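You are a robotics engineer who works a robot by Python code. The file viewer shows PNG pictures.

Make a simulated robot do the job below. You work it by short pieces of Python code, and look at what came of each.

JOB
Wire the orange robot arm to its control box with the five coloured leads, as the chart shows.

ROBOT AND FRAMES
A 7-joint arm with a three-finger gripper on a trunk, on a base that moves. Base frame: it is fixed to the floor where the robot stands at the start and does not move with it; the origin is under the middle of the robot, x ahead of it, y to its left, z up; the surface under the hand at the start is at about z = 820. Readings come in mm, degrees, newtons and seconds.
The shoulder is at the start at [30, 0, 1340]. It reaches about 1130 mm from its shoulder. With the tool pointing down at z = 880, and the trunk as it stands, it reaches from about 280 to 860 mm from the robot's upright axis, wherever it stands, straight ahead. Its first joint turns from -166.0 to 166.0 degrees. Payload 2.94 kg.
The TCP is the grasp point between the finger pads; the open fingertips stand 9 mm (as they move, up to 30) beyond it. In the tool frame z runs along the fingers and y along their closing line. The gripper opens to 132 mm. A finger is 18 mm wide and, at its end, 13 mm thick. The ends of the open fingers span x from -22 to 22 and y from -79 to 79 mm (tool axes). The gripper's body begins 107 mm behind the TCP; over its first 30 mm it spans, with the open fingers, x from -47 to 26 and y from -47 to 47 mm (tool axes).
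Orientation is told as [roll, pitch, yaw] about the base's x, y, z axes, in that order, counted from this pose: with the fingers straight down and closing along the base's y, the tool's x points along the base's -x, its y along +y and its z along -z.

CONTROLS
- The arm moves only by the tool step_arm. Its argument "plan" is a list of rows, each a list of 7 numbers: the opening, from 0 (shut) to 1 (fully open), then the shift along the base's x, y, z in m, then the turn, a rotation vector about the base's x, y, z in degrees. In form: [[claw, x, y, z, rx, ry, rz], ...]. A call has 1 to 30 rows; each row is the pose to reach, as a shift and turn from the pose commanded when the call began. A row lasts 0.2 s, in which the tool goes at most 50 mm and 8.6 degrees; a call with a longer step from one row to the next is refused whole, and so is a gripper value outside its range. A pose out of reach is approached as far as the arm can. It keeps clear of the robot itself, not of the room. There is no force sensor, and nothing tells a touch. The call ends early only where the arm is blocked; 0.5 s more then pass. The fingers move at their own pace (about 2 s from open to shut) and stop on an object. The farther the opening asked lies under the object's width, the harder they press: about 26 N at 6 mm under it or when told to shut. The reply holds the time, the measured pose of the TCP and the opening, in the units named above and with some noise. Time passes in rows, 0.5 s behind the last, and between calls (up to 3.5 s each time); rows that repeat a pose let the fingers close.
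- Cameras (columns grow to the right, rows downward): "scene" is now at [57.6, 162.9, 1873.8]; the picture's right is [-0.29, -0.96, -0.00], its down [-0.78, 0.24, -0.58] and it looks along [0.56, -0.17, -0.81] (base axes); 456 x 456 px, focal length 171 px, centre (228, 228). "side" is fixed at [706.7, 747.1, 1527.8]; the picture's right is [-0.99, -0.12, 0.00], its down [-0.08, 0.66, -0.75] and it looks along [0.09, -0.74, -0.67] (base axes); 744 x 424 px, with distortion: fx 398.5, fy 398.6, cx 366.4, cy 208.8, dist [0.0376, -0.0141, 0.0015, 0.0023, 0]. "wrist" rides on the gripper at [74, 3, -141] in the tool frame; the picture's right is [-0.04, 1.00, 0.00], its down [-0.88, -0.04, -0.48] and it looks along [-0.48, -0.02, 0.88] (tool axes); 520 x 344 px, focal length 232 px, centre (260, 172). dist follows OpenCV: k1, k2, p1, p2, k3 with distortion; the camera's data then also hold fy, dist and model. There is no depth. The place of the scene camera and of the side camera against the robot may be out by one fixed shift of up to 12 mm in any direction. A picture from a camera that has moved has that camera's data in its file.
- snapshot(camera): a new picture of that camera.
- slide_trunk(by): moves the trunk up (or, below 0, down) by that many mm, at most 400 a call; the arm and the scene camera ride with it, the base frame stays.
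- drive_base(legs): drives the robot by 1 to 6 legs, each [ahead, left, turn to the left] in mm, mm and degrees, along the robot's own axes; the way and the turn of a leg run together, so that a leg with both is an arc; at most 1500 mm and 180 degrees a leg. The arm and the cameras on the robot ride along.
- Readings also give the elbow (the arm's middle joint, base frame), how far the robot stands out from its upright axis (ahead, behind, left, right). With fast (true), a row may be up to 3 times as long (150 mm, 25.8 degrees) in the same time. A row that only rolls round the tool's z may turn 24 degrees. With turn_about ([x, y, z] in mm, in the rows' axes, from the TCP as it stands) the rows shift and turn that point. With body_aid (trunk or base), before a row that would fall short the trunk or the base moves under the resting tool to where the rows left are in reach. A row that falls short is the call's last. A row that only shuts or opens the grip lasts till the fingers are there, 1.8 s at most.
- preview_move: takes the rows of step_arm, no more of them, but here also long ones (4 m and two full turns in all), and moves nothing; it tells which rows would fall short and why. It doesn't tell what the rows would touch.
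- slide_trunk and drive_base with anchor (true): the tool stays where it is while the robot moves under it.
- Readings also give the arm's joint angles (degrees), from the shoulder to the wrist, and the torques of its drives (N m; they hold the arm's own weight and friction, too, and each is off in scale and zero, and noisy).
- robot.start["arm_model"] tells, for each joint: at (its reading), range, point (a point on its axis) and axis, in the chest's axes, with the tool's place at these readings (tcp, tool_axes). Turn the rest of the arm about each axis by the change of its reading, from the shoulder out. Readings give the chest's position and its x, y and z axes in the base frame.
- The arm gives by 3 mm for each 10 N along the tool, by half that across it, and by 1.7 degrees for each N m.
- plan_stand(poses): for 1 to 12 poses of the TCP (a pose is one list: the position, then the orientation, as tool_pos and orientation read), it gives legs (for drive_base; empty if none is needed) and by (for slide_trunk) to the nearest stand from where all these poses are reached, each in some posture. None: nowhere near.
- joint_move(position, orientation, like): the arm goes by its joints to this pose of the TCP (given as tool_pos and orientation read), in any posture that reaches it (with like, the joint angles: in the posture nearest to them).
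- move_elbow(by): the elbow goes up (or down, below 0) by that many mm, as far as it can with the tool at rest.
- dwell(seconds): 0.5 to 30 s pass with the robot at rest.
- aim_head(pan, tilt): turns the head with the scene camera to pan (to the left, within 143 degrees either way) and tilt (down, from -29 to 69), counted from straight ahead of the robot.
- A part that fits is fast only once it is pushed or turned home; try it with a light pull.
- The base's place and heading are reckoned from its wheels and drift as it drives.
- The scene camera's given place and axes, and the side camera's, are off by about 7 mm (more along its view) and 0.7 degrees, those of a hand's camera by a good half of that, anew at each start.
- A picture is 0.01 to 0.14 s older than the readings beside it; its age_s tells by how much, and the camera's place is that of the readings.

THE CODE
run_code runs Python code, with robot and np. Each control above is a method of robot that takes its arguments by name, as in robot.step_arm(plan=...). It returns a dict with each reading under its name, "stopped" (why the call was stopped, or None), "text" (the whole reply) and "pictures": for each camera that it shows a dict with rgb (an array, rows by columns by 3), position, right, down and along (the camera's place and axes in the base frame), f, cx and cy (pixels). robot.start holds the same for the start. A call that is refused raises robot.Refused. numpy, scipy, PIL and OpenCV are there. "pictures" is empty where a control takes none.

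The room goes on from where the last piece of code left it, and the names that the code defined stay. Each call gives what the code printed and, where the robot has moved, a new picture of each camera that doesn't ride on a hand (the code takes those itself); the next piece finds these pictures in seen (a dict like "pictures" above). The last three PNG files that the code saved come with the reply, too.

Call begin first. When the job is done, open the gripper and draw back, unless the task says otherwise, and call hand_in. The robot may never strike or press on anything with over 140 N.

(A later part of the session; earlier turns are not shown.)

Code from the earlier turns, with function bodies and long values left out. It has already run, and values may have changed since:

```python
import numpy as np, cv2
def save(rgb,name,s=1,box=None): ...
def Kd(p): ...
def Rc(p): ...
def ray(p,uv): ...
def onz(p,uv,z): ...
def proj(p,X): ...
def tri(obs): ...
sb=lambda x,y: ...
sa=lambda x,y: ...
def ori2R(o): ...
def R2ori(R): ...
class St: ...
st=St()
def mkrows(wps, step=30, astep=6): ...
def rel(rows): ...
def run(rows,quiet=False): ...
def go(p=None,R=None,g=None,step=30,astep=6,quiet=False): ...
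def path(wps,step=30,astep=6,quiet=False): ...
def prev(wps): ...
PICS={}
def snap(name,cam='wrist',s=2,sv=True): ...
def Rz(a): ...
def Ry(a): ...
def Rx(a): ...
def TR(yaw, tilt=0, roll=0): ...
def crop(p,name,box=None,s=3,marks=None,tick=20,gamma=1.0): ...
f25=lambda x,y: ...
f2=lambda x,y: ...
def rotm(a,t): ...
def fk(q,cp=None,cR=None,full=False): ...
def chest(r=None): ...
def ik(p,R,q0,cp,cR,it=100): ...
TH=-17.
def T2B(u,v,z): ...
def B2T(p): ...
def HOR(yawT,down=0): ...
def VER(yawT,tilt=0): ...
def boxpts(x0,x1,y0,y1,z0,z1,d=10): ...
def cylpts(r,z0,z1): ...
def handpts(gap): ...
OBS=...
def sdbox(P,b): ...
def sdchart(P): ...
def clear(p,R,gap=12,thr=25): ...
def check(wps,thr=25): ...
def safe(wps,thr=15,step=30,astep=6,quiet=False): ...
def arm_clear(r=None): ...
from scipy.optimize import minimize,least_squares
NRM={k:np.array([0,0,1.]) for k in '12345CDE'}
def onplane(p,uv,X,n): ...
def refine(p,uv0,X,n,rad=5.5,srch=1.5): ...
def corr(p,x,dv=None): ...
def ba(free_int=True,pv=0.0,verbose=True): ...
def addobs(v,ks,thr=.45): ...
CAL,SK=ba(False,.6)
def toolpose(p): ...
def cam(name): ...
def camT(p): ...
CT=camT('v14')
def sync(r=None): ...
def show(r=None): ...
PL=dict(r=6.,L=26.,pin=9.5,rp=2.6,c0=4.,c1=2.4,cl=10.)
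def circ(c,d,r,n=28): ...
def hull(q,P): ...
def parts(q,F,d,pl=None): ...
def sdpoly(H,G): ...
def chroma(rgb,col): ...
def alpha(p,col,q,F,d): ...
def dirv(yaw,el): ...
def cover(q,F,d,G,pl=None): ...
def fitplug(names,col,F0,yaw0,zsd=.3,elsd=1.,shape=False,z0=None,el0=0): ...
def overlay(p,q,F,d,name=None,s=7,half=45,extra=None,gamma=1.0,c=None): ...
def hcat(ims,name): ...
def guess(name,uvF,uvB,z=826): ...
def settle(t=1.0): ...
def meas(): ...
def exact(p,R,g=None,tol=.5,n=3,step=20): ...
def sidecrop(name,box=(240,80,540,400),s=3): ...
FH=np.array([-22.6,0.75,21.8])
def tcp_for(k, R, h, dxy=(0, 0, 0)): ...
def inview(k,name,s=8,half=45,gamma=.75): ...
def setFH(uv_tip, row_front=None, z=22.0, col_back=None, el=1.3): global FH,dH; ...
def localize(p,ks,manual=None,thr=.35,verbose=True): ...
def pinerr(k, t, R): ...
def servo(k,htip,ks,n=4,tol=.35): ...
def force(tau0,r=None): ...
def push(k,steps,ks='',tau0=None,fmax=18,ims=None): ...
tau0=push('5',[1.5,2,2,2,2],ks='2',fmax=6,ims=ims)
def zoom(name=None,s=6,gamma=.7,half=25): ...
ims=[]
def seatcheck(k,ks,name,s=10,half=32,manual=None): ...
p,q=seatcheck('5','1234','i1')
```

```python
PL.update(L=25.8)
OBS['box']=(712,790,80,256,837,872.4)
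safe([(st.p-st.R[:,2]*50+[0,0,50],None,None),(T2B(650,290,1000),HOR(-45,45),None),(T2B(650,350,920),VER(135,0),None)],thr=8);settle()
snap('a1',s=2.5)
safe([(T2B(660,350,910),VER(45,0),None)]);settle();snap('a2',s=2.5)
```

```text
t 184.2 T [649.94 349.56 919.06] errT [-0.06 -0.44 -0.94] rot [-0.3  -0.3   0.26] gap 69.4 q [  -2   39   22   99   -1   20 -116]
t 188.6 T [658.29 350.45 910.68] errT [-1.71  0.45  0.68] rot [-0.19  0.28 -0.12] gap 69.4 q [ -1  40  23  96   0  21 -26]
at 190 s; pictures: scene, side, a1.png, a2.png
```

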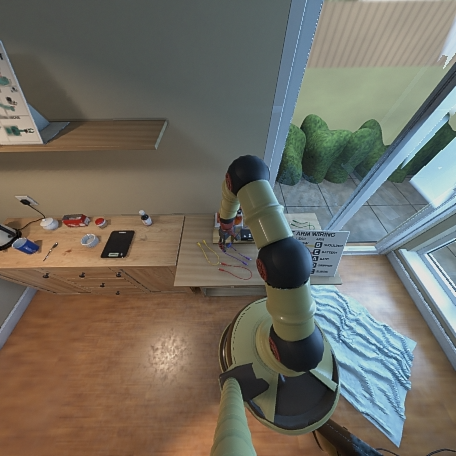

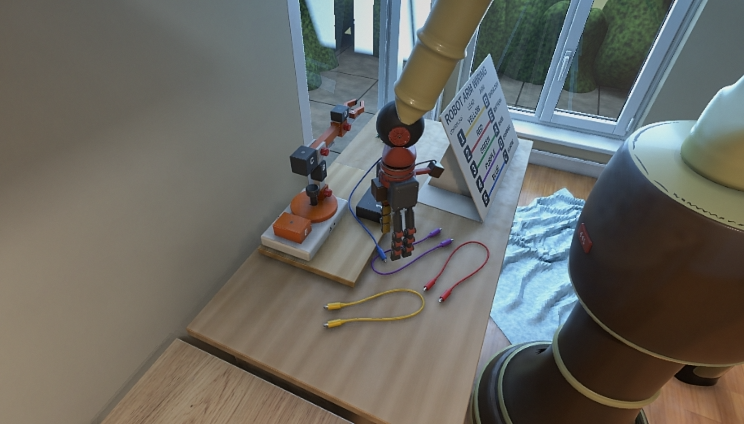

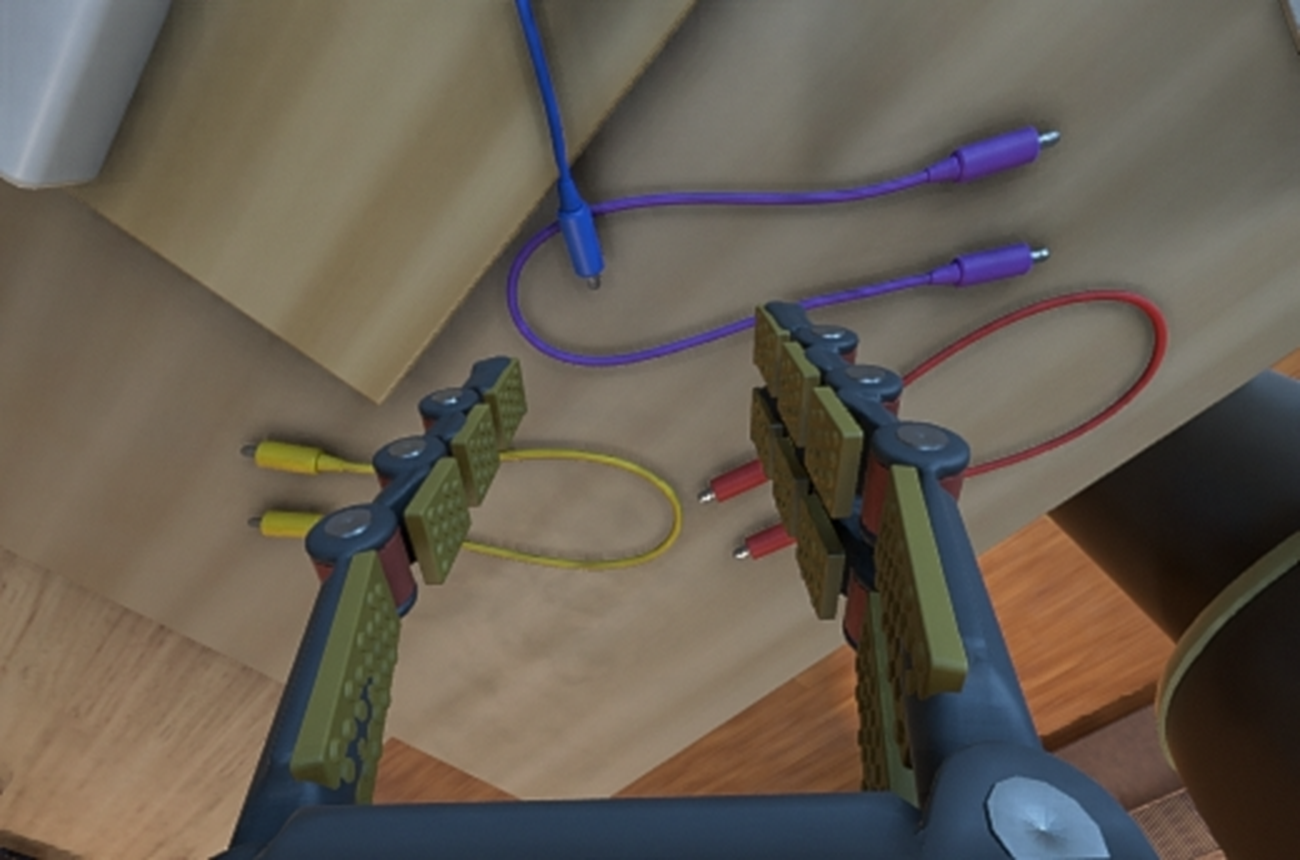

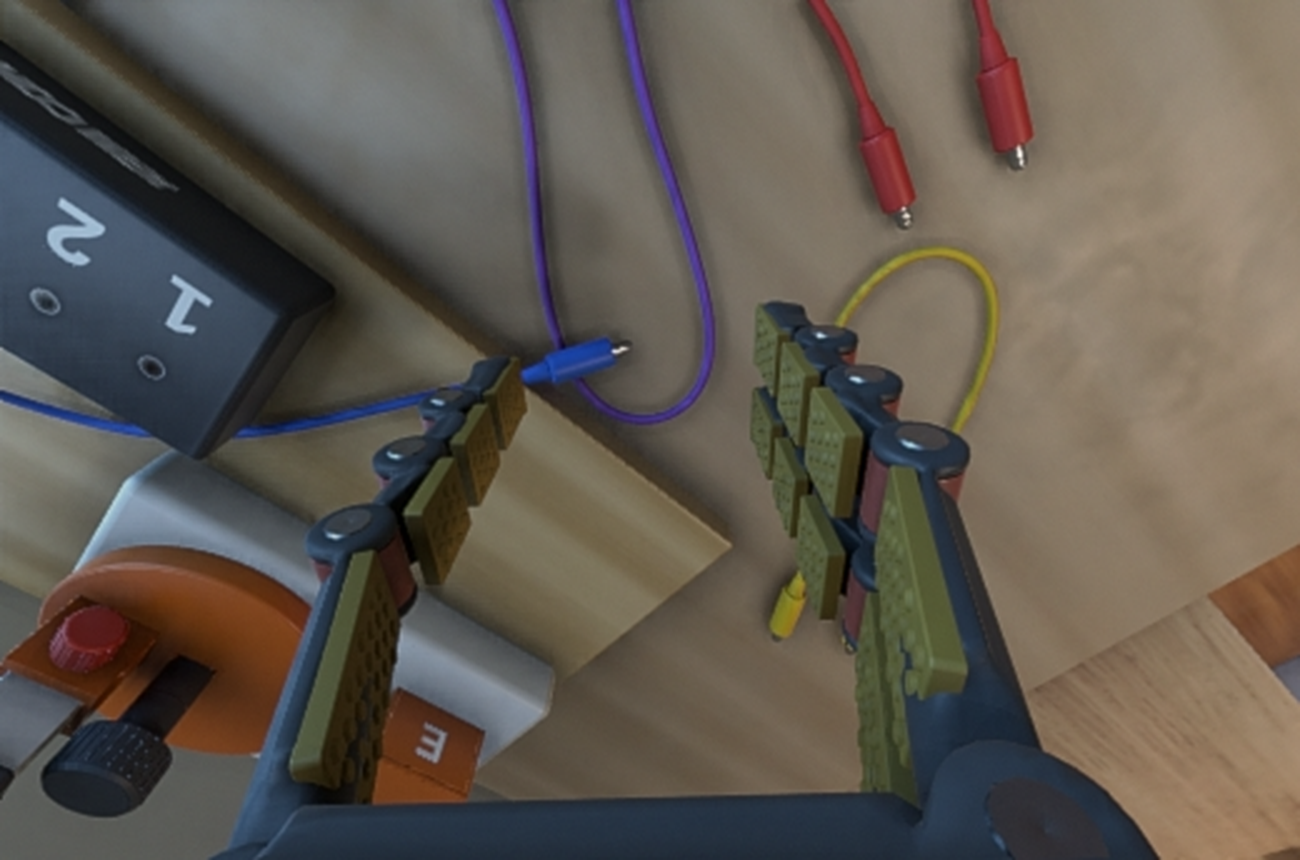

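```python
PLF=dict(PL)
_fit=fitplug
def fitp(names,col,F0,yaw0,**kw):
    old=dict(PL);PL.update(r=6.0,L=26.4)   # colour blur makes the outline about 0.5 mm wider
    try: F,d=_fit(names,col,F0,yaw0,**kw)
    finally: PL.update(old)
    return F-d*.3,d
Fa,e=tri([(cam('a1'),f25(590,272)),(cam('a2'),f25(611,352))]);Ba,e2=tri([(cam('a1'),f25(573,209)),(cam('a2'),f25(549,369))]);print(B2T(Fa),B2T(Ba),e,e2)
d=(Fa-Ba)/np.linalg.norm(Fa-Ba)
F2,d2=fitp(['a1','a2'],'blue',Fa,np.degrees(np.arctan2(d[1],d[0])),zsd=20,elsd=20,el0=np.degrees(np.arcsin(d[2])))
hcat([overlay(PICS[n],cam(n),F2,d2,half=35) for n in ['a1','a2']],'o1')
X,e=tri([(cam('a1'),f25(379,402)),(cam('a2'),f25(731,545)),(cam('v10'),f2(388,526))]);print('board corner',B2T(X),e)
print(B2T(onz(cam('a1'),f25(690,3),X[2])),B2T(onz(cam('a2'),f25(60,5),X[2])))
for uv in [(620,204),(548,232),(515,280),(560,355),(700,336)]: print('purple',B2T(onz(cam('a1'),f25(*uv),822)))
```

```text
[675.13 350.28 825.68] [694.64 335.37 833.09] [0.44 0.44] [0.41 0.41]
plug T [676.27 348.93 825.1 ] yawT 140.5 el -27.6 r,L [ 6.  26.4] rms 0.62
board corner [706.24 449.21 836.25] [0.78 1.24 0.63]
[705.75 263.8  836.25] [698.99 158.27 836.25]
purple [682.76 323.56 822.  ]
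purple [696.47 349.97 822.  ]
purple [694.83 373.51 822.  ]
purple [661.74 386.3  822.  ]
purple [623.85 339.85 822.  ]
at 190 s; pictures: o1.png
```

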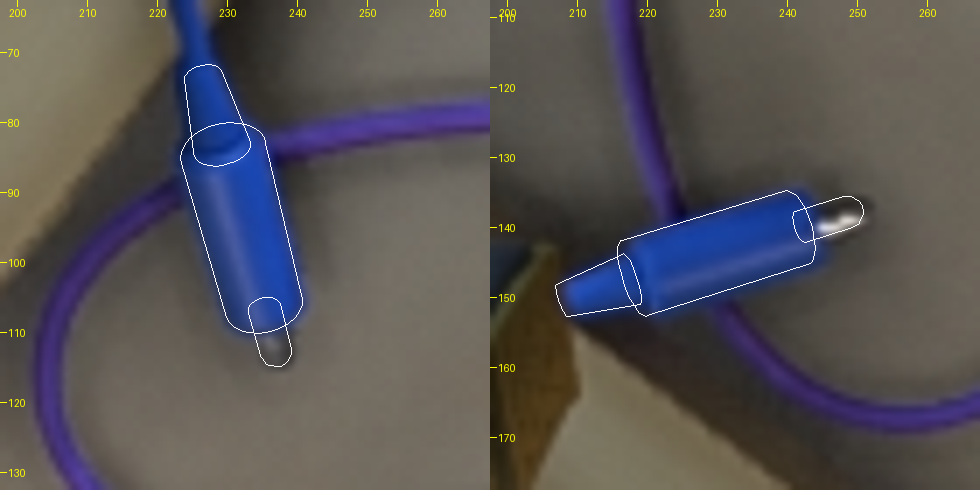

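```python
OBS['board']=(706,935,78,450,820,836.2)
c1=onz(cam('a1'),f25(561,160),838.5);c2=onz(cam('a1'),f25(524,5),838.5);print(B2T(c1),B2T(c2))
dc=(c1-c2)/np.linalg.norm(c1-c2);yw=np.degrees(np.arctan2(dc[1],dc[0]))-TH;print(yw)
Pg=c1-dc*20;Rg=VER(yw,0)
safe([(np.r_[Pg[:2],920],Rg,22/132)],quiet=True);settle(1.2)
print(clear(np.r_[Pg[:2],863],Rg,22,20))
exact(np.r_[Pg[:2],876],Rg,tol=1,n=1)
p=snap('k1',sv=False);crop(p,'k1',(190,100,320,230),6,tick=10,marks=proj(cam(p),[c1,c1-dc*20,c1-dc*40]))
```

```text
[707.42 324.58 838.5 ] [742.35 298.67 838.5 ]
143.43689822724443
{'fing-table': np.float64(13.0), 'fing-board': np.float64(-3.2), 'fing-box': np.float64(19.5), 'cam-B': np.float64(19.7), 'cam-boom': np.float64(16.7)}
exact: T [722.94 313.22 875.11] res [-0.54  0.56 -0.89] off [-0.31  0.06 -0.62] rot [-0.16  0.03 -0.02] gap 22.1
at 198 s; pictures: scene, side, k1.png
```

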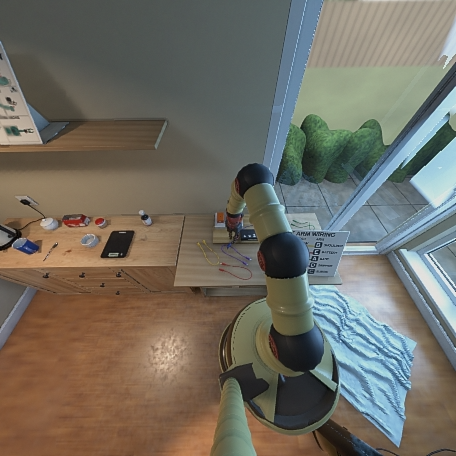

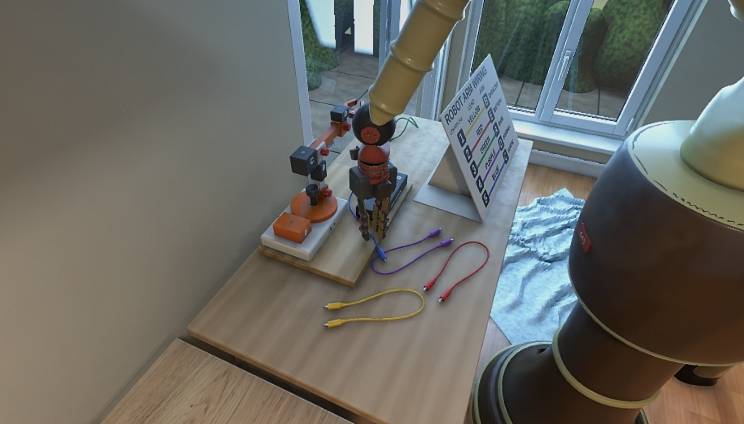

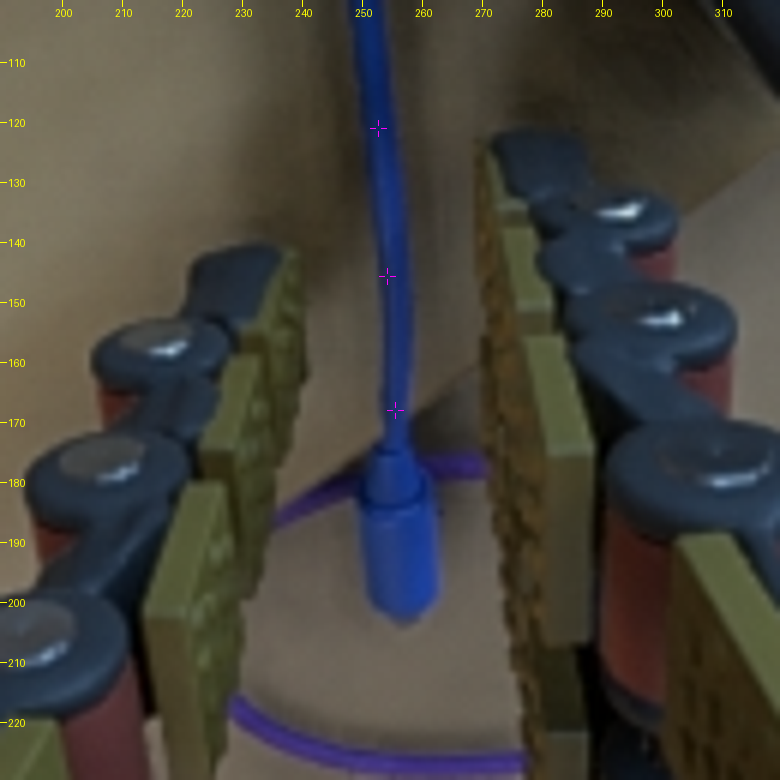

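```python
go(np.r_[Pg[:2],863]+st.off,step=5,quiet=True);settle(.7);show()
go(g=0,quiet=True);settle(1.5);show()
go(st.p+[0,0,22],step=8,quiet=True);settle(.7)
ims=[crop(snap('tmp',sv=False),None,(200,100,310,230),4,tick=10)]
Fn=T2B(742,385,0);Rn=VER(108,0);Pn=Fn-62*dirv(108+TH,0)
print(check([(np.r_[Pn[:2],885],Rn,None),(np.r_[Pn[:2],866],Rn,None)],25))
go(np.r_[Pn[:2],885],Rn,step=10,quiet=True);go(np.r_[Pn[:2],866],step=6,quiet=True);settle(.7)
ims.append(crop(snap('tmp',sv=False),None,(200,100,310,230),4,tick=10))
go(g=26/132,quiet=True);settle(1.5);go(st.p+[0,0,45],step=10);settle()
ims.append(crop(snap('a1',sv=False),None,(200,100,310,230),4,tick=10));hcat(ims,'k1');sidecrop('s1')
```

```text
t 199.6 T [723.45 312.04 867.47] errT [ 0.28 -0.68  5.09] rot [-0.19  0.11 -0.08] gap 22.1 q [   4   49   22   84    0   24 -130]
t 202.5 T [724.17 312.93 864.88] errT [1.   0.21 2.51] rot [-0.12 -0.03 -0.04] gap 3.4 q [   4   49   22   85    0   24 -130]
{'fing-board': -0.2, 'cam-B': 18.9, 'cam-boom': 15.9, 'fing-table': 16.0}
t 212.1 T [760.93 326.49 910.68] errT [-0.23  0.46 -0.32] rot [-0.08 -0.07  0.11] gap 26.0 q [  4  48  20  81   0  31 -95]
at 213 s; pictures: scene, side, k1.png, s1.png
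```

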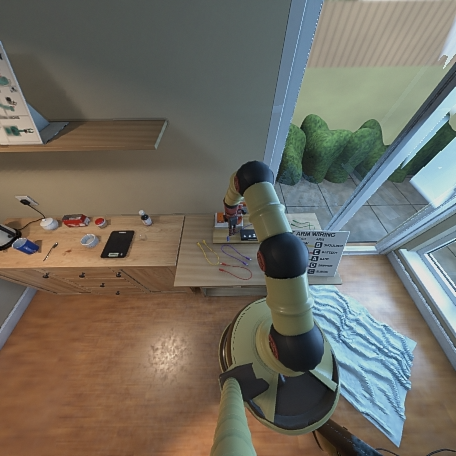

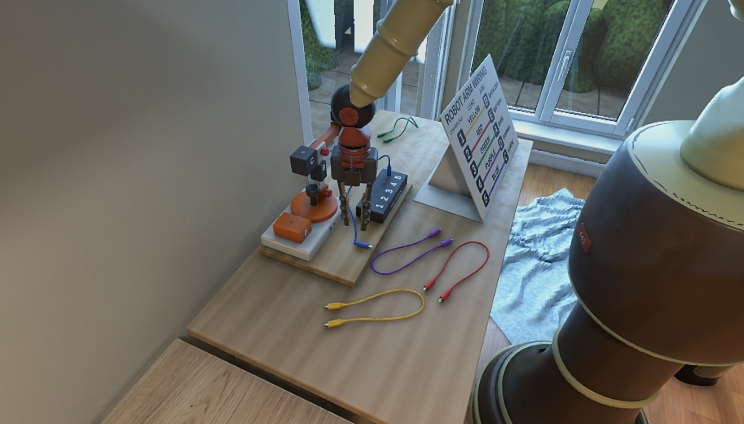

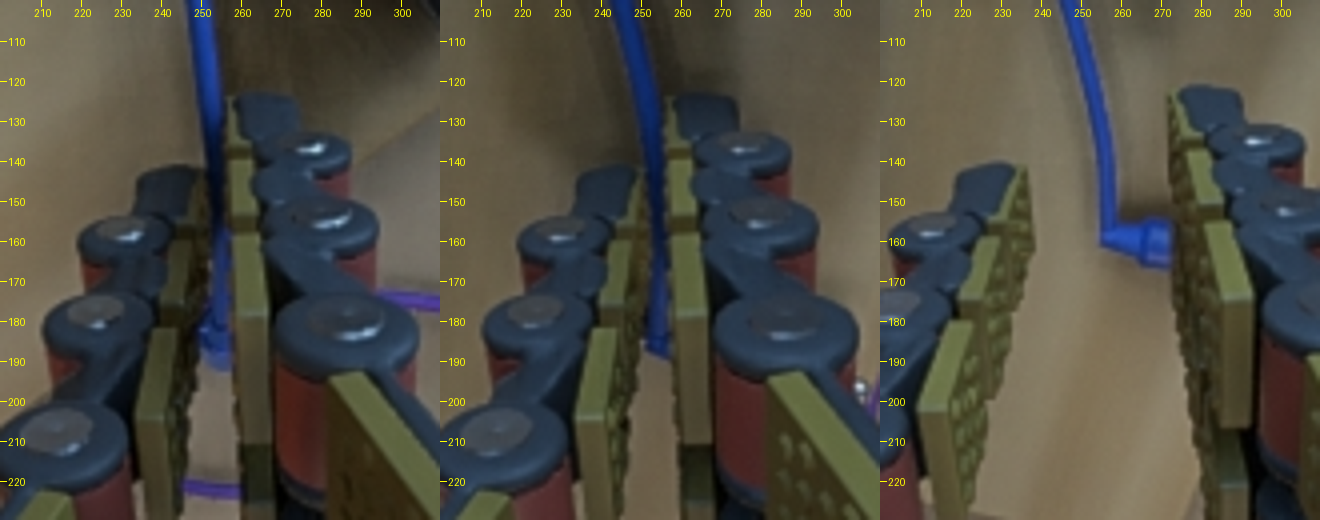

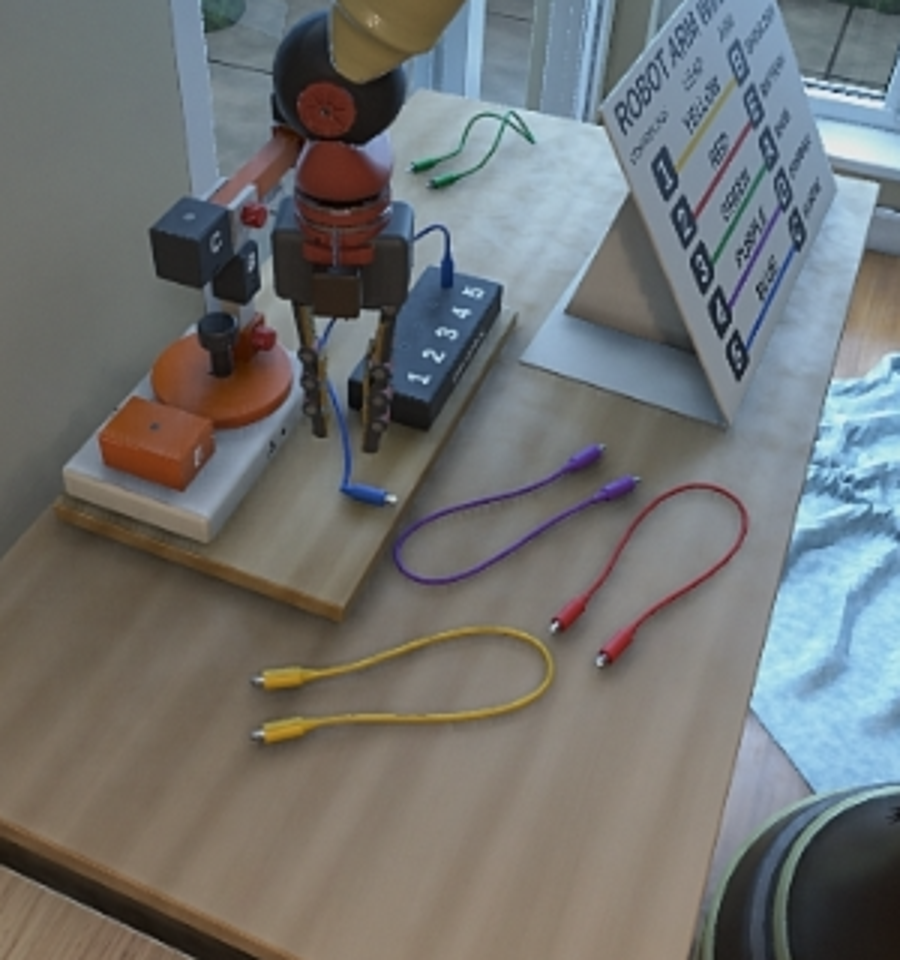

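```python
safe([(T2B(730,350,915),VER(100,0),70/132)],thr=10);settle(1.5);p=snap('a1',s=2)
safe([(T2B(700,370,925),VER(170,0),None)],thr=10);settle(1.);p=snap('a2',s=2)
p=PICS['g1s'];t,R=p['cmd'];t=t+[-2.3,0.6,0.5]
P=np.array([[x,0,z] for x in (60,80,100) for z in (-130,-150,-170)]+[[0,0,28],[0,0,-268],[26,47,-107]])
crop(p,'c1',(430,20,660,300),3,marks=proj(p,P@R.T+t))
```

```text
t 214.4 T [729.19 352.48 914.69] errT [-0.81  2.48 -0.31] rot [-0.32 -0.05  0.23] gap 70.3 q [  0  45  21  85   0  29 -83]
t 218.6 T [698.69 371.04 925.46] errT [-1.31  1.04  0.46] rot [-0.16 -0.09  0.24] gap 70.3 q [  -2   42   23   88    0   27 -151]
at 220 s; pictures: scene, side, a1.png, a2.png, c1.png
```

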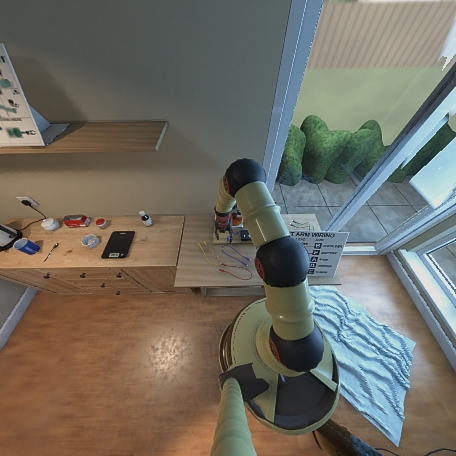

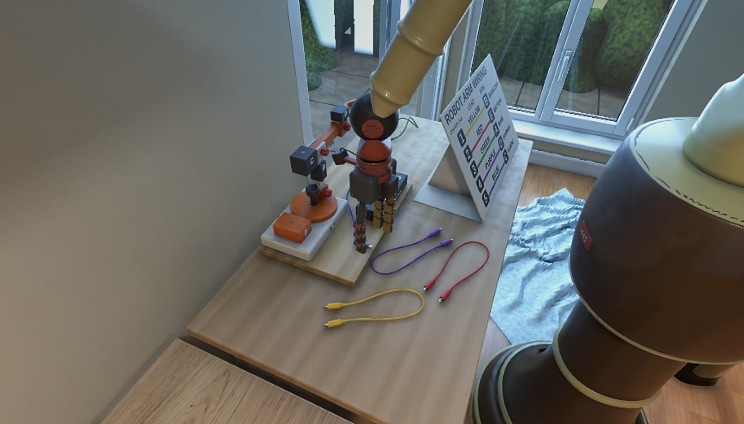

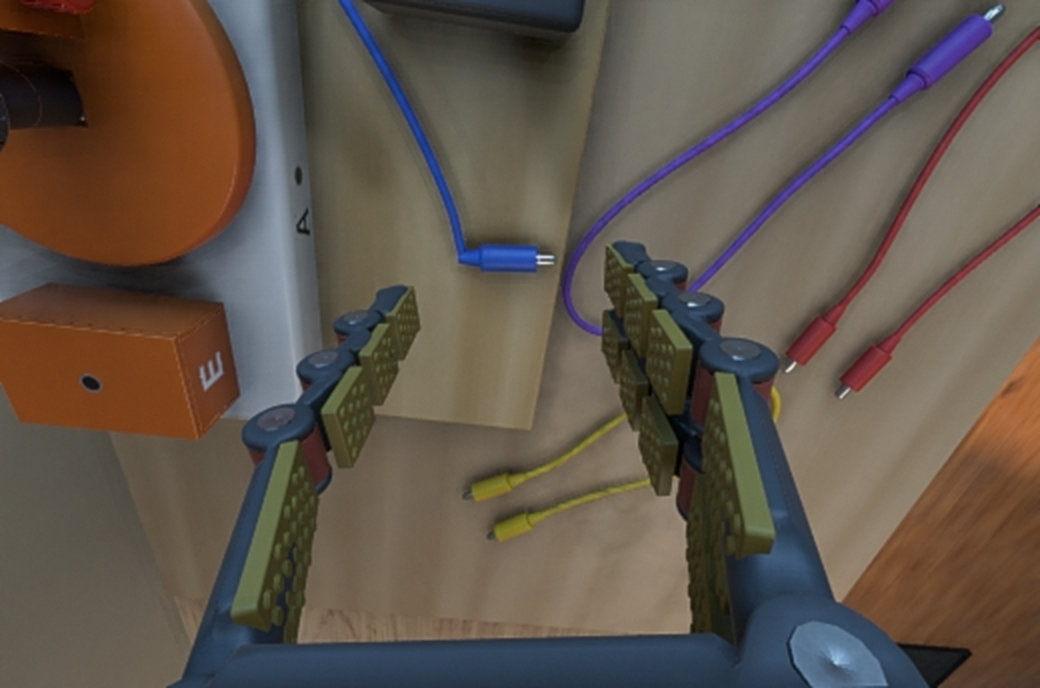

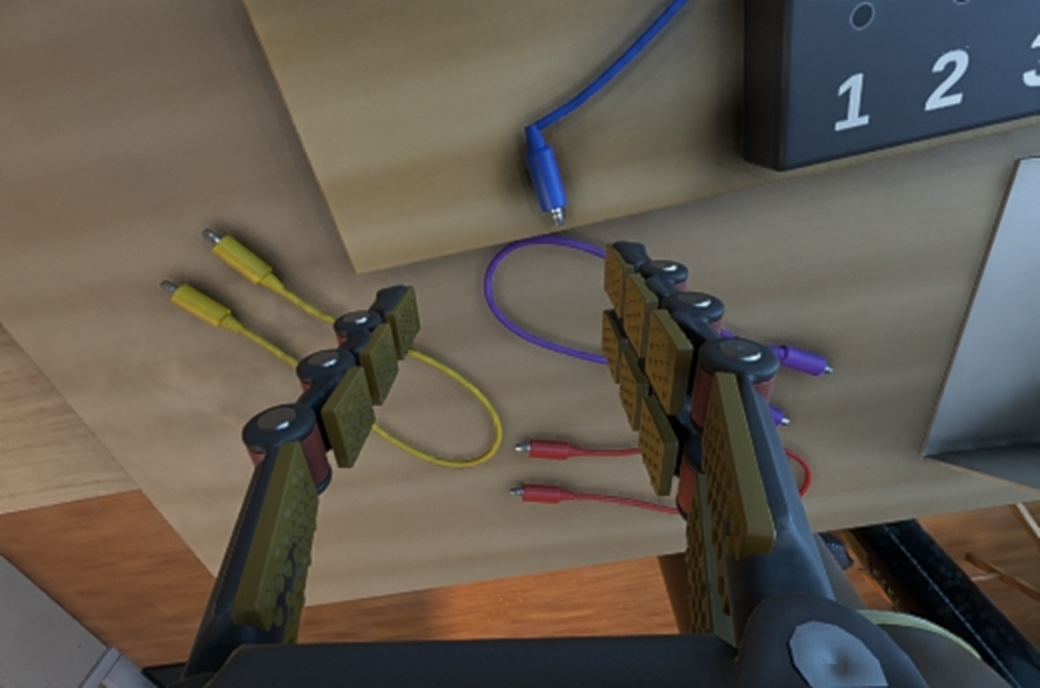

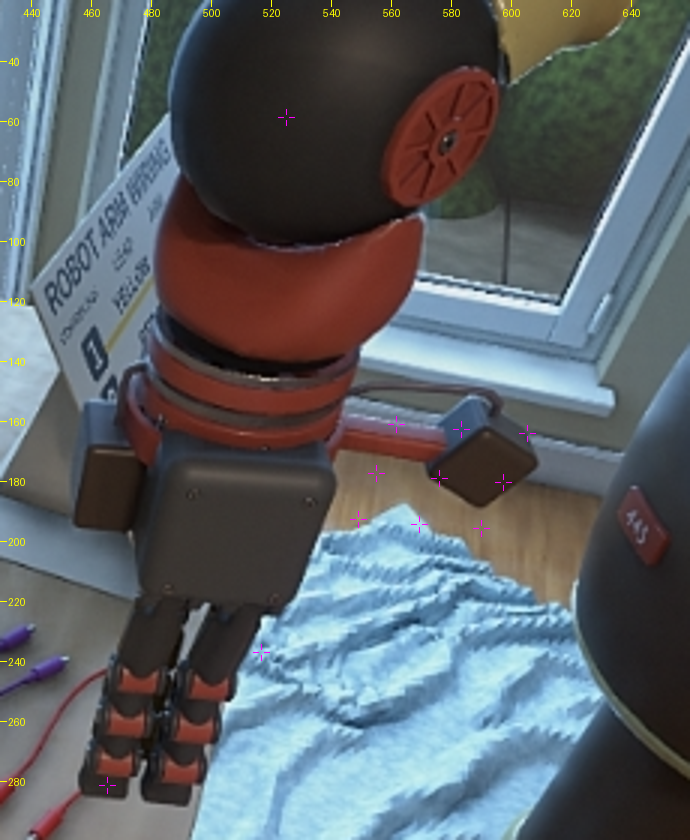

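```python
OBS['board']=(706,935,78,450,820,839.5)
_hp=handpts
def handpts(gap):
    h=_hp(gap);h['cam']=np.vstack([boxpts(62,100,-18,18,-178,-132),boxpts(26,65,-8,8,-175,-150)]);h['fing'][:,2]=np.minimum(h['fing'][:,2],27.5 if gap<26 else 30);return h
Fa,e=tri([(cam('a1'),f2(535,259)),(cam('a2'),f2(553,202))]);Ba,e2=tri([(cam('a1'),f2(481,258)),(cam('a2'),f2(540,152))]);print(B2T(Fa),B2T(Ba),e,e2)
Fa,ya=guess('a1',f2(535,259),f2(481,258),845)
fitp(['a1'],'blue',Fa,ya,zsd=.01,elsd=.01);fitp(['a2'],'blue',Fa,ya,zsd=.01,elsd=.01)
F2,d2=fitp(['a1','a2'],'blue',Fa,ya,zsd=5,elsd=.01)
def yawT(d): return np.degrees(np.arctan2(d[1],d[0]))-TH
def hover(F,d,zs,xF=-24.3,tilt=1.5,gap=20,dz=12,thr=8,via=60):
    Rg=VER(yawT(d),tilt);dd=np.r_[d[:2],0]/np.linalg.norm(d[:2]);P=F+dd*(xF-22*np.sin(np.radians(tilt)))-Rg[:,1]*.4;P[2]=zs+27.1
    safe([(P+[0,0,via],Rg,gap/132)],thr=thr,quiet=True);settle(1.2)
    print('clear at grip',{k:float(v) for k,v in clear(P,Rg,gap,20).items()})
    exact(P+[0,0,dz],Rg,tol=.9,n=1,step=10);return P,Rg
def look(F,d,name='k1',s=6,half=55):
    p=snap(name,sv=False);overlay(p,cam(p),F,d,name,s=s,half=half,gamma=.75);return p
Pg,Rg=hover(F2,d2,840,xF=-9,tilt=0,via=50);look(F2,d2)
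```

```text
[719.65 346.43 844.32] [743.21 347.8  849.9 ] [1.14 1.14] [0.19 0.19]
plug T [718.14 346.41 845.  ] yawT 185.7 el -0.0 r,L [ 6.  26.4] rms 0.36
plug T [718.68 345.57 845.  ] yawT 186.0 el -0.0 r,L [ 6.  26.4] rms 0.34
plug T [718.59 345.69 847.23] yawT 185.7 el -0.0 r,L [ 6.  26.4] rms 0.39
clear at grip {'fing-table': 19.6, 'fing-board': 0.1}
exact: T [727.77 346.01 879.37] res [-0.03 -1.01  0.27] off [ 1.56 -0.9   1.31] rot [ 0.08 -0.18  0.1 ] gap 19.8
at 226 s; pictures: scene, side, k1.png
```

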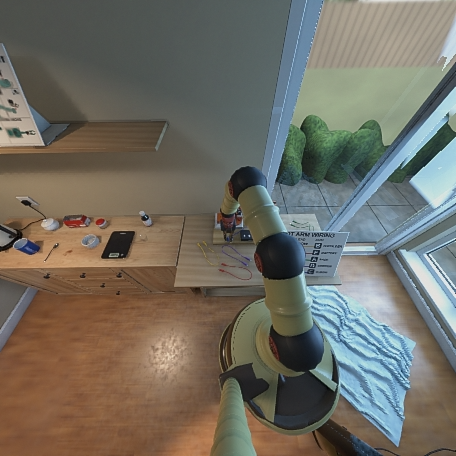

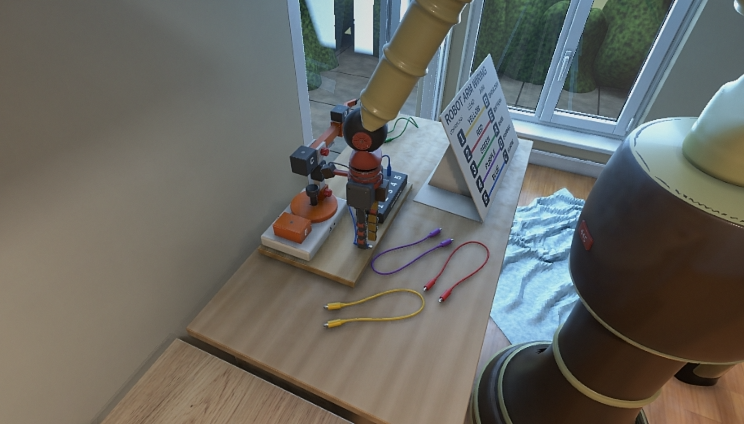

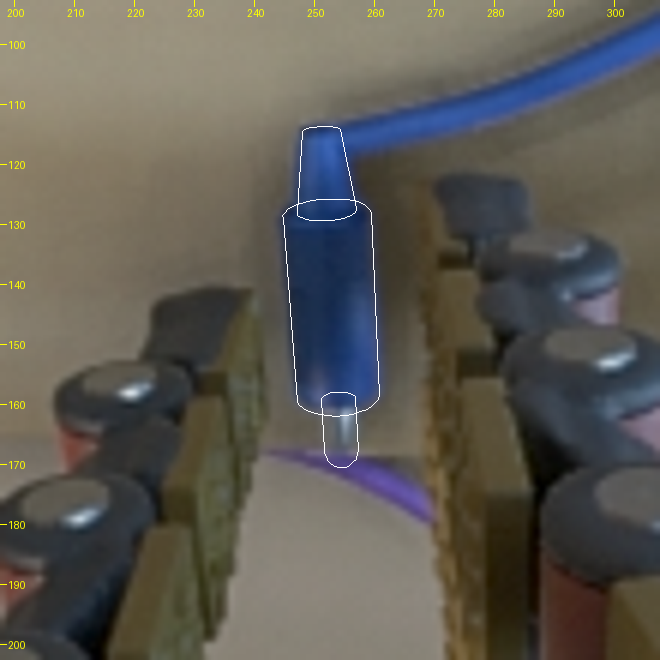

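```python
def down(P,extra=0.3):
    tau=np.array(st.r['joint torques']);go(P+st.off-[0,0,extra],step=4,quiet=True);settle(.8);show();print('F',B2T(force(tau)))
def grip(g=5):
    go(g=g/132,quiet=True);settle(1.4);print('gap',st.r['finger_gap'])
def wide(s=4,box=(200,100,310,230),gamma=.75): return crop(snap('tmp',sv=False),None,box,s,tick=10,gamma=gamma)
Pg=Pg+d2*2;down(Pg);ims=[wide()];grip();ims.append(wide())
z0=st.p[2];go(st.p+[0,0,10],step=5,quiet=True)
Rn=VER(105,0);Pn=T2B(745,390,0)-7*dirv(105+TH,0)
print(check([(np.r_[Pn[:2],z0+10],Rn,None)],20))
go(np.r_[Pn[:2],z0+10],Rn,step=6,quiet=True);go(np.r_[Pn[:2],z0+.5],step=4,quiet=True);settle(.8)
go(g=26/132,quiet=True);settle(1.4);go(st.p+[0,0,35],step=8,quiet=True);settle();ims.append(wide());hcat(ims,'k1');snap('a1');sidecrop('s1')
```

```text
t 227.8 T [724.51 345.   868.3 ] errT [-2.86 -0.92  0.18] rot [ 0.   -0.16  0.13] gap 19.8 q [   1   49   24   82    0   25 -170]
F [-0.06 -0.03 -0.91]
gap 11.4
{'fing-board': 11.1}
at 241 s; pictures: scene, side, k1.png, a1.png, s1.png
```

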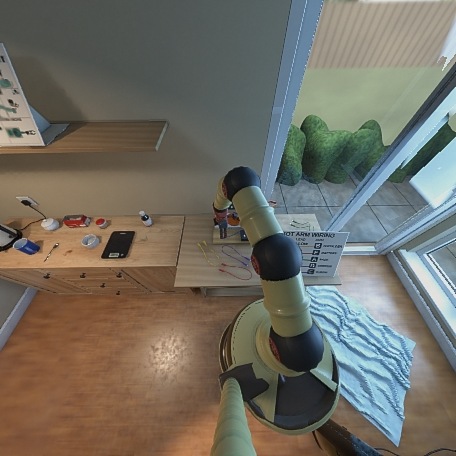

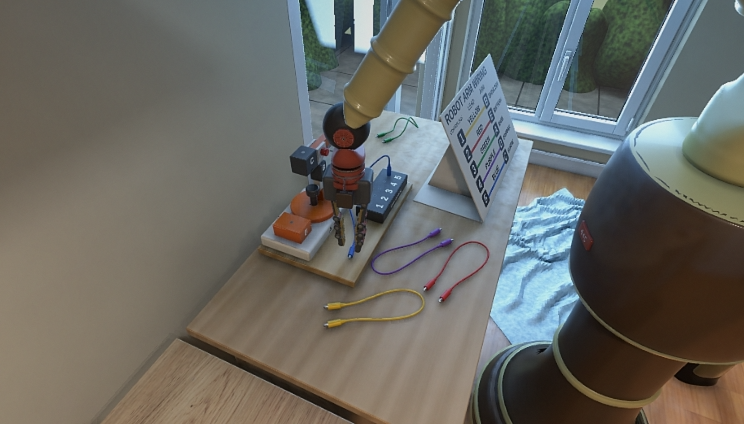

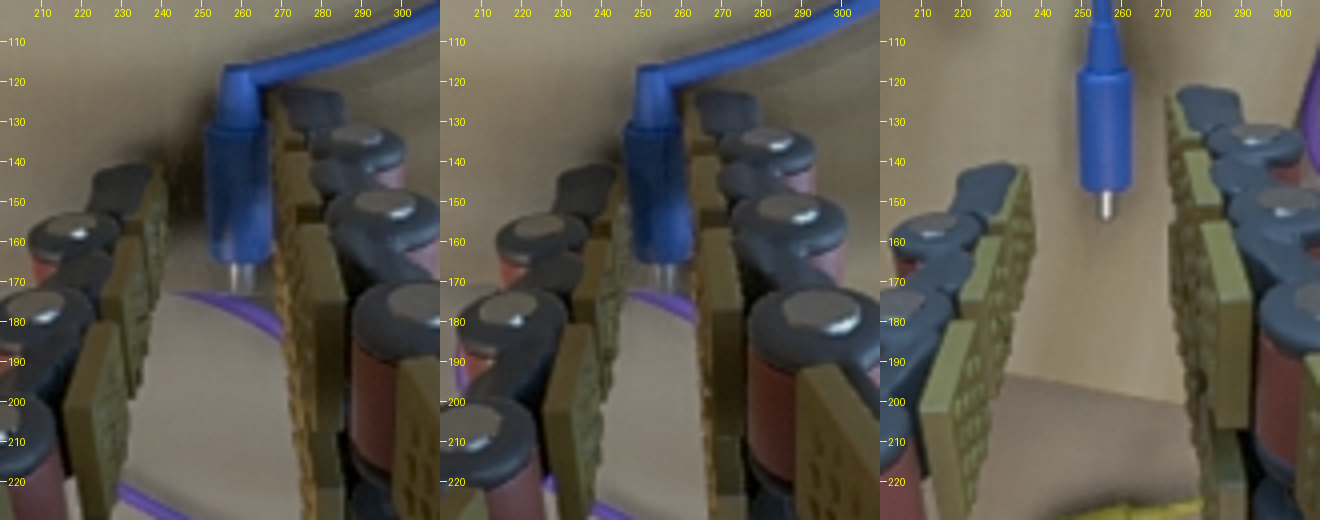

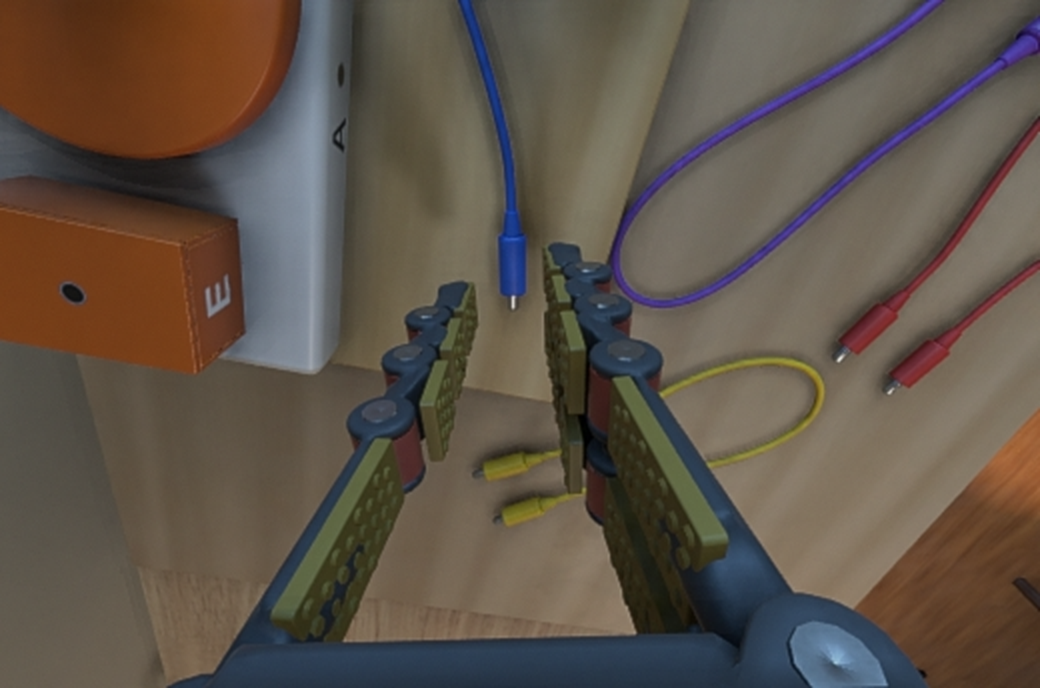

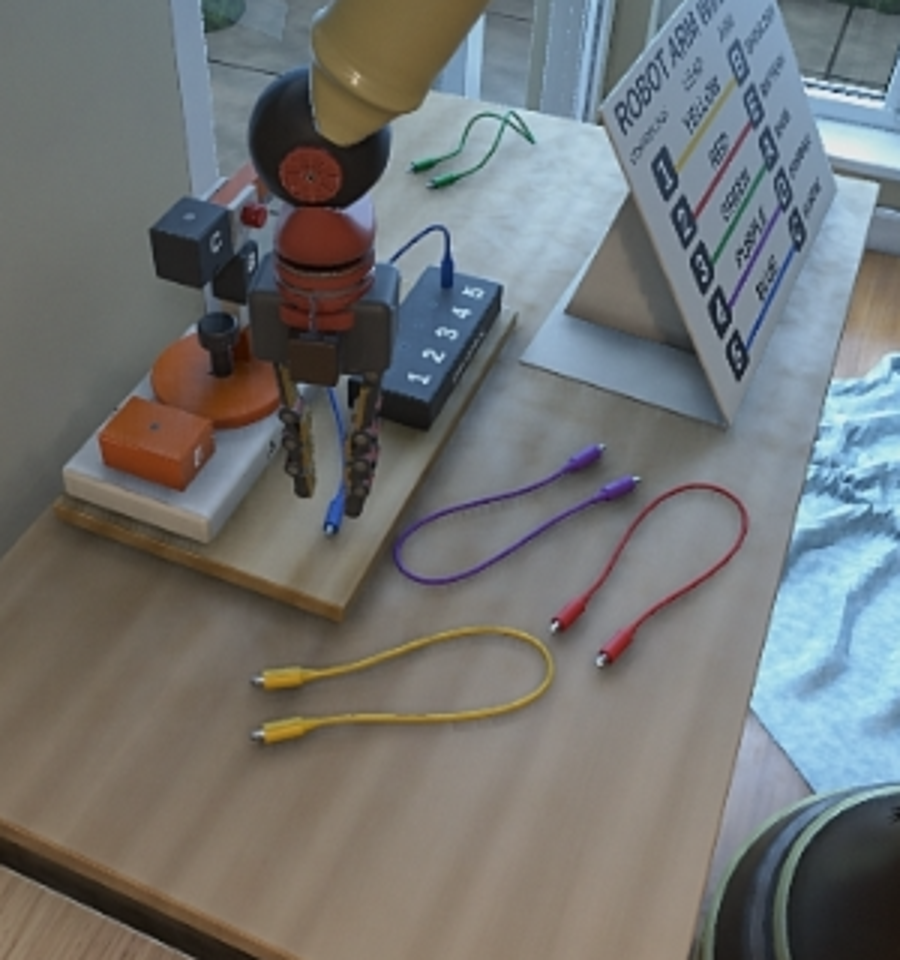

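```python
def fitT(p,col,F0,el=1.4,verbose=True):
    # plug pose in the tool frame, its depth (tool z) given
    old=dict(PL);PL.update(r=5.9,L=26.4)
    try:
        def mk(x):
            d=np.array([-np.cos(np.radians(el)),np.sin(np.radians(x[2])),np.sin(np.radians(el))]);return np.array([x[0],x[1],F0[2]]),d/np.linalg.norm(d)
        x=np.array([F0[0],F0[1],0.])
        for it in range(3):
            G,a=alpha(p,col,CT,*mk(x))
            s=least_squares(lambda x:cover(CT,*mk(x),G)-a,x+1e-3,diff_step=None,max_nfev=25);x=s.x
    finally: PL.update(old)
    F,d=mk(x);F=F-d*.3
    if verbose: print('in tool F',F,'yaw',x[2].round(1),'rms',np.sqrt((s.fun**2).mean()).round(2))
    return F,d
for n in ['k2','k3','k4']: fitT(PICS[n],'blue',[-22,0,22])
Fa,ya=guess('a1',f2(513,293),f2(512,238),845.8)
F2,d2=fitp(['a1'],'blue',Fa,ya,zsd=.01,elsd=.01)
Pg,Rg=hover(F2,d2,840,via=35)
def center(col,F,zs,xF=-24.4):
    p=snap('k1',sv=False);t,R=toolpose(p);F0=R.T@(F-t);F0[2]=(st.p-st.off)[2]-(zs+5.7)+.6
    Ft,dt=fitT(p,col,F0);return p,Ft,dt,R@np.array([Ft[0]-xF,Ft[1]-.2,0])
p,Ft,dt,cor=center('blue',F2,840);overlay(p,CT,Ft,dt,'k1',s=6,half=55,gamma=.75);print(B2T(cor))
```

```text
in tool F [-20.76   0.91  21.99] yaw 0.6 rms 0.13
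in tool F [-21.15   0.33  21.99] yaw -0.9 rms 0.13
in tool F [-22.34   0.04  21.99] yaw -2.0 rms 0.12
plug T [742.58 389.57 845.8 ] yawT 102.9 el 0.0 r,L [ 6.  26.4] rms 0.25
clear at grip {'fing-table': 19.0, 'fing-board': -0.5}
exact: T [749.66 363.9  879.34] res [ 1.08 -1.22  0.24] off [ 0.38 -0.89 -0.11] rot [-0.27  0.    0.28] gap 19.7
in tool F [-24.71  -0.95  33.99] yaw -0.6 rms 0.08
[1.06 0.56 0.01]
at 246 s; pictures: scene, side, k1.png
```

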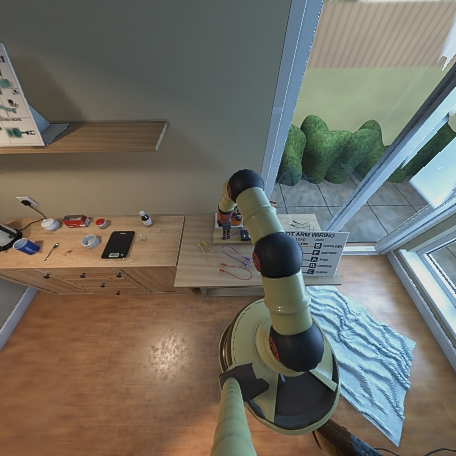

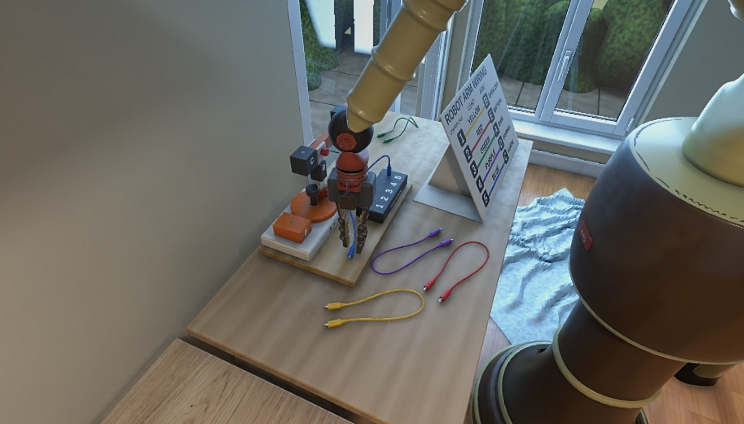

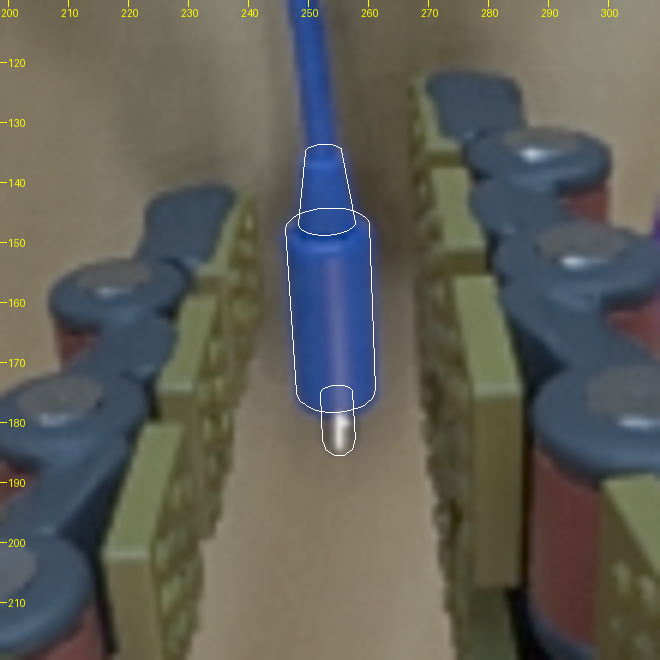

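```python
def finish_pick(col,P,cor,extra=.8):
    down(P+cor,extra);p=snap('k2',sv=False);Ft,dt=fitT(p,col,[-24.4,0,22]);ims=[overlay(p,CT,Ft,dt,None,s=5,half=45,gamma=.7)]
    grip();p=snap('k3',sv=False);Ft,dt=fitT(p,col,[Ft[0],0,22]);ims.append(overlay(p,CT,Ft,dt,None,s=5,half=45,gamma=.7))
    go(st.p+[0,0,25],step=8,quiet=True);settle(.7);p=snap('k4',sv=False);ims.append(overlay(p,CT,Ft,dt,None,s=5,half=45,gamma=.7));hcat(ims,'k4');print('gap',st.r['finger_gap'])
    return Ft,dt
FH,dH=finish_pick('blue',Pg,cor)
```

```text
t 248.1 T [751.05 365.13 867.32] errT [1.04 0.34 1.13] rot [-0.28 -0.01  0.3 ] gap 19.7 q [  0  52  23  76   3  29 -89]
F [ 0.17  0.54 -2.44]
in tool F [-24.31   1.03  21.99] yaw -0.5 rms 0.08
gap 11.2
in tool F [-24.44   0.24  21.99] yaw -0.7 rms 0.1
gap 11.2
at 253 s; pictures: scene, side, k4.png
```

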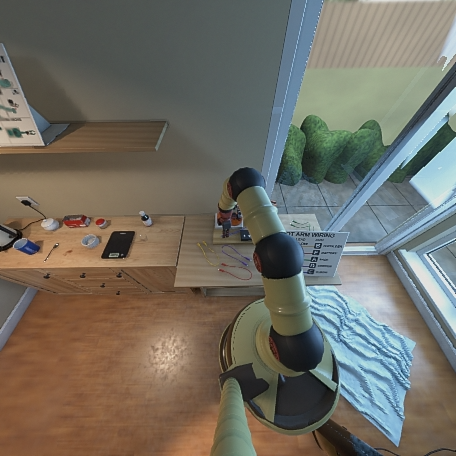

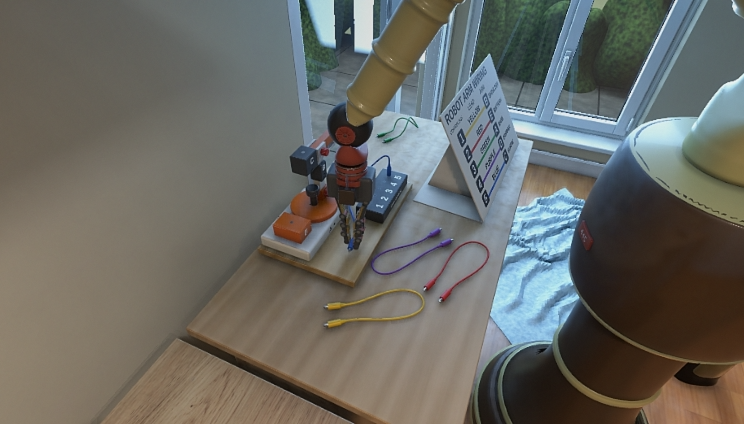

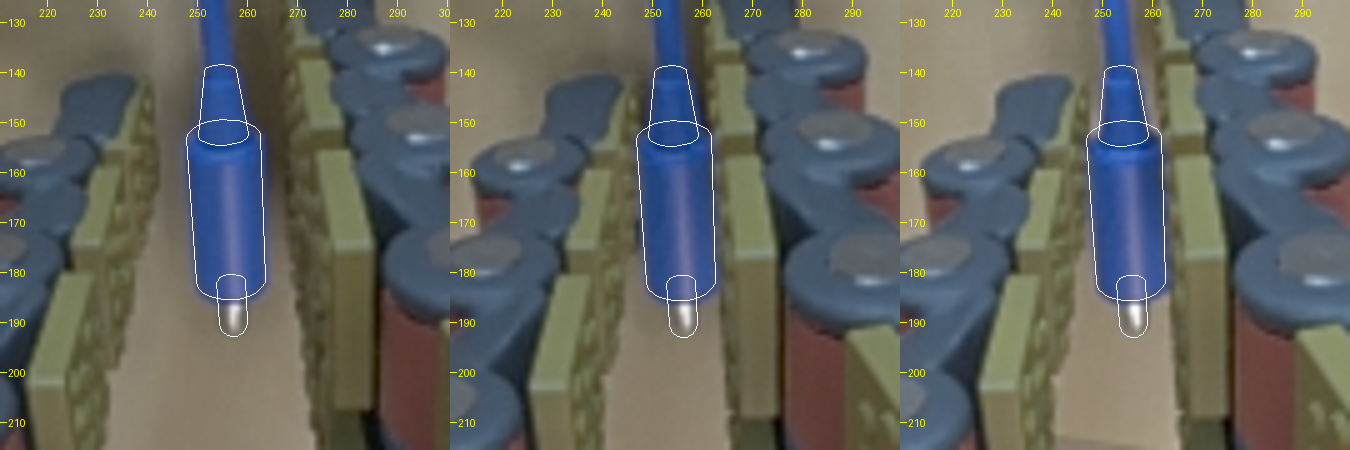

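```python
Ri=HOR(-45,1.5)
safe([(T2B(725,350,960),VER(125,0),None),(T2B(740,350,1040),HOR(-45,45),None),(T2B(770,340,1105),Ri,None)],thr=10,step=20);settle();sidecrop('s1')
print(clear(tcp_for('C',Ri,0),Ri,12,30))
safe([(tcp_for('C',Ri,35),Ri,None)],thr=10,step=12);settle()
p=inview('C','i1');save(p['rgb'],'i1f.png',2)
```

```text
t 257.2 T [ 769.7   340.73 1105.87] errT [-0.3   0.73  0.87] rot [ 0.07  0.1  -0.15] gap 11.2 q [-21  40  43  75 -96  86 -22]
{'fing-B': np.float64(20.8), 'fing-C': np.float64(-2.9), 'fing-boom': np.float64(3.7)}
t 260.4 T [ 872.15  337.49 1101.74] errT [ 1.82  1.16 -0.08] rot [ 0.2   0.22 -0.04] gap 11.2 q [ -16   50   36   63 -100   82  -30]
socket in tool [-59.04   2.45  22.57] minus plug front [-34.59   2.22   0.58] px [260.57 216.  ]
at 261 s; pictures: scene, side, s1.png, i1.png, i1f.png
```

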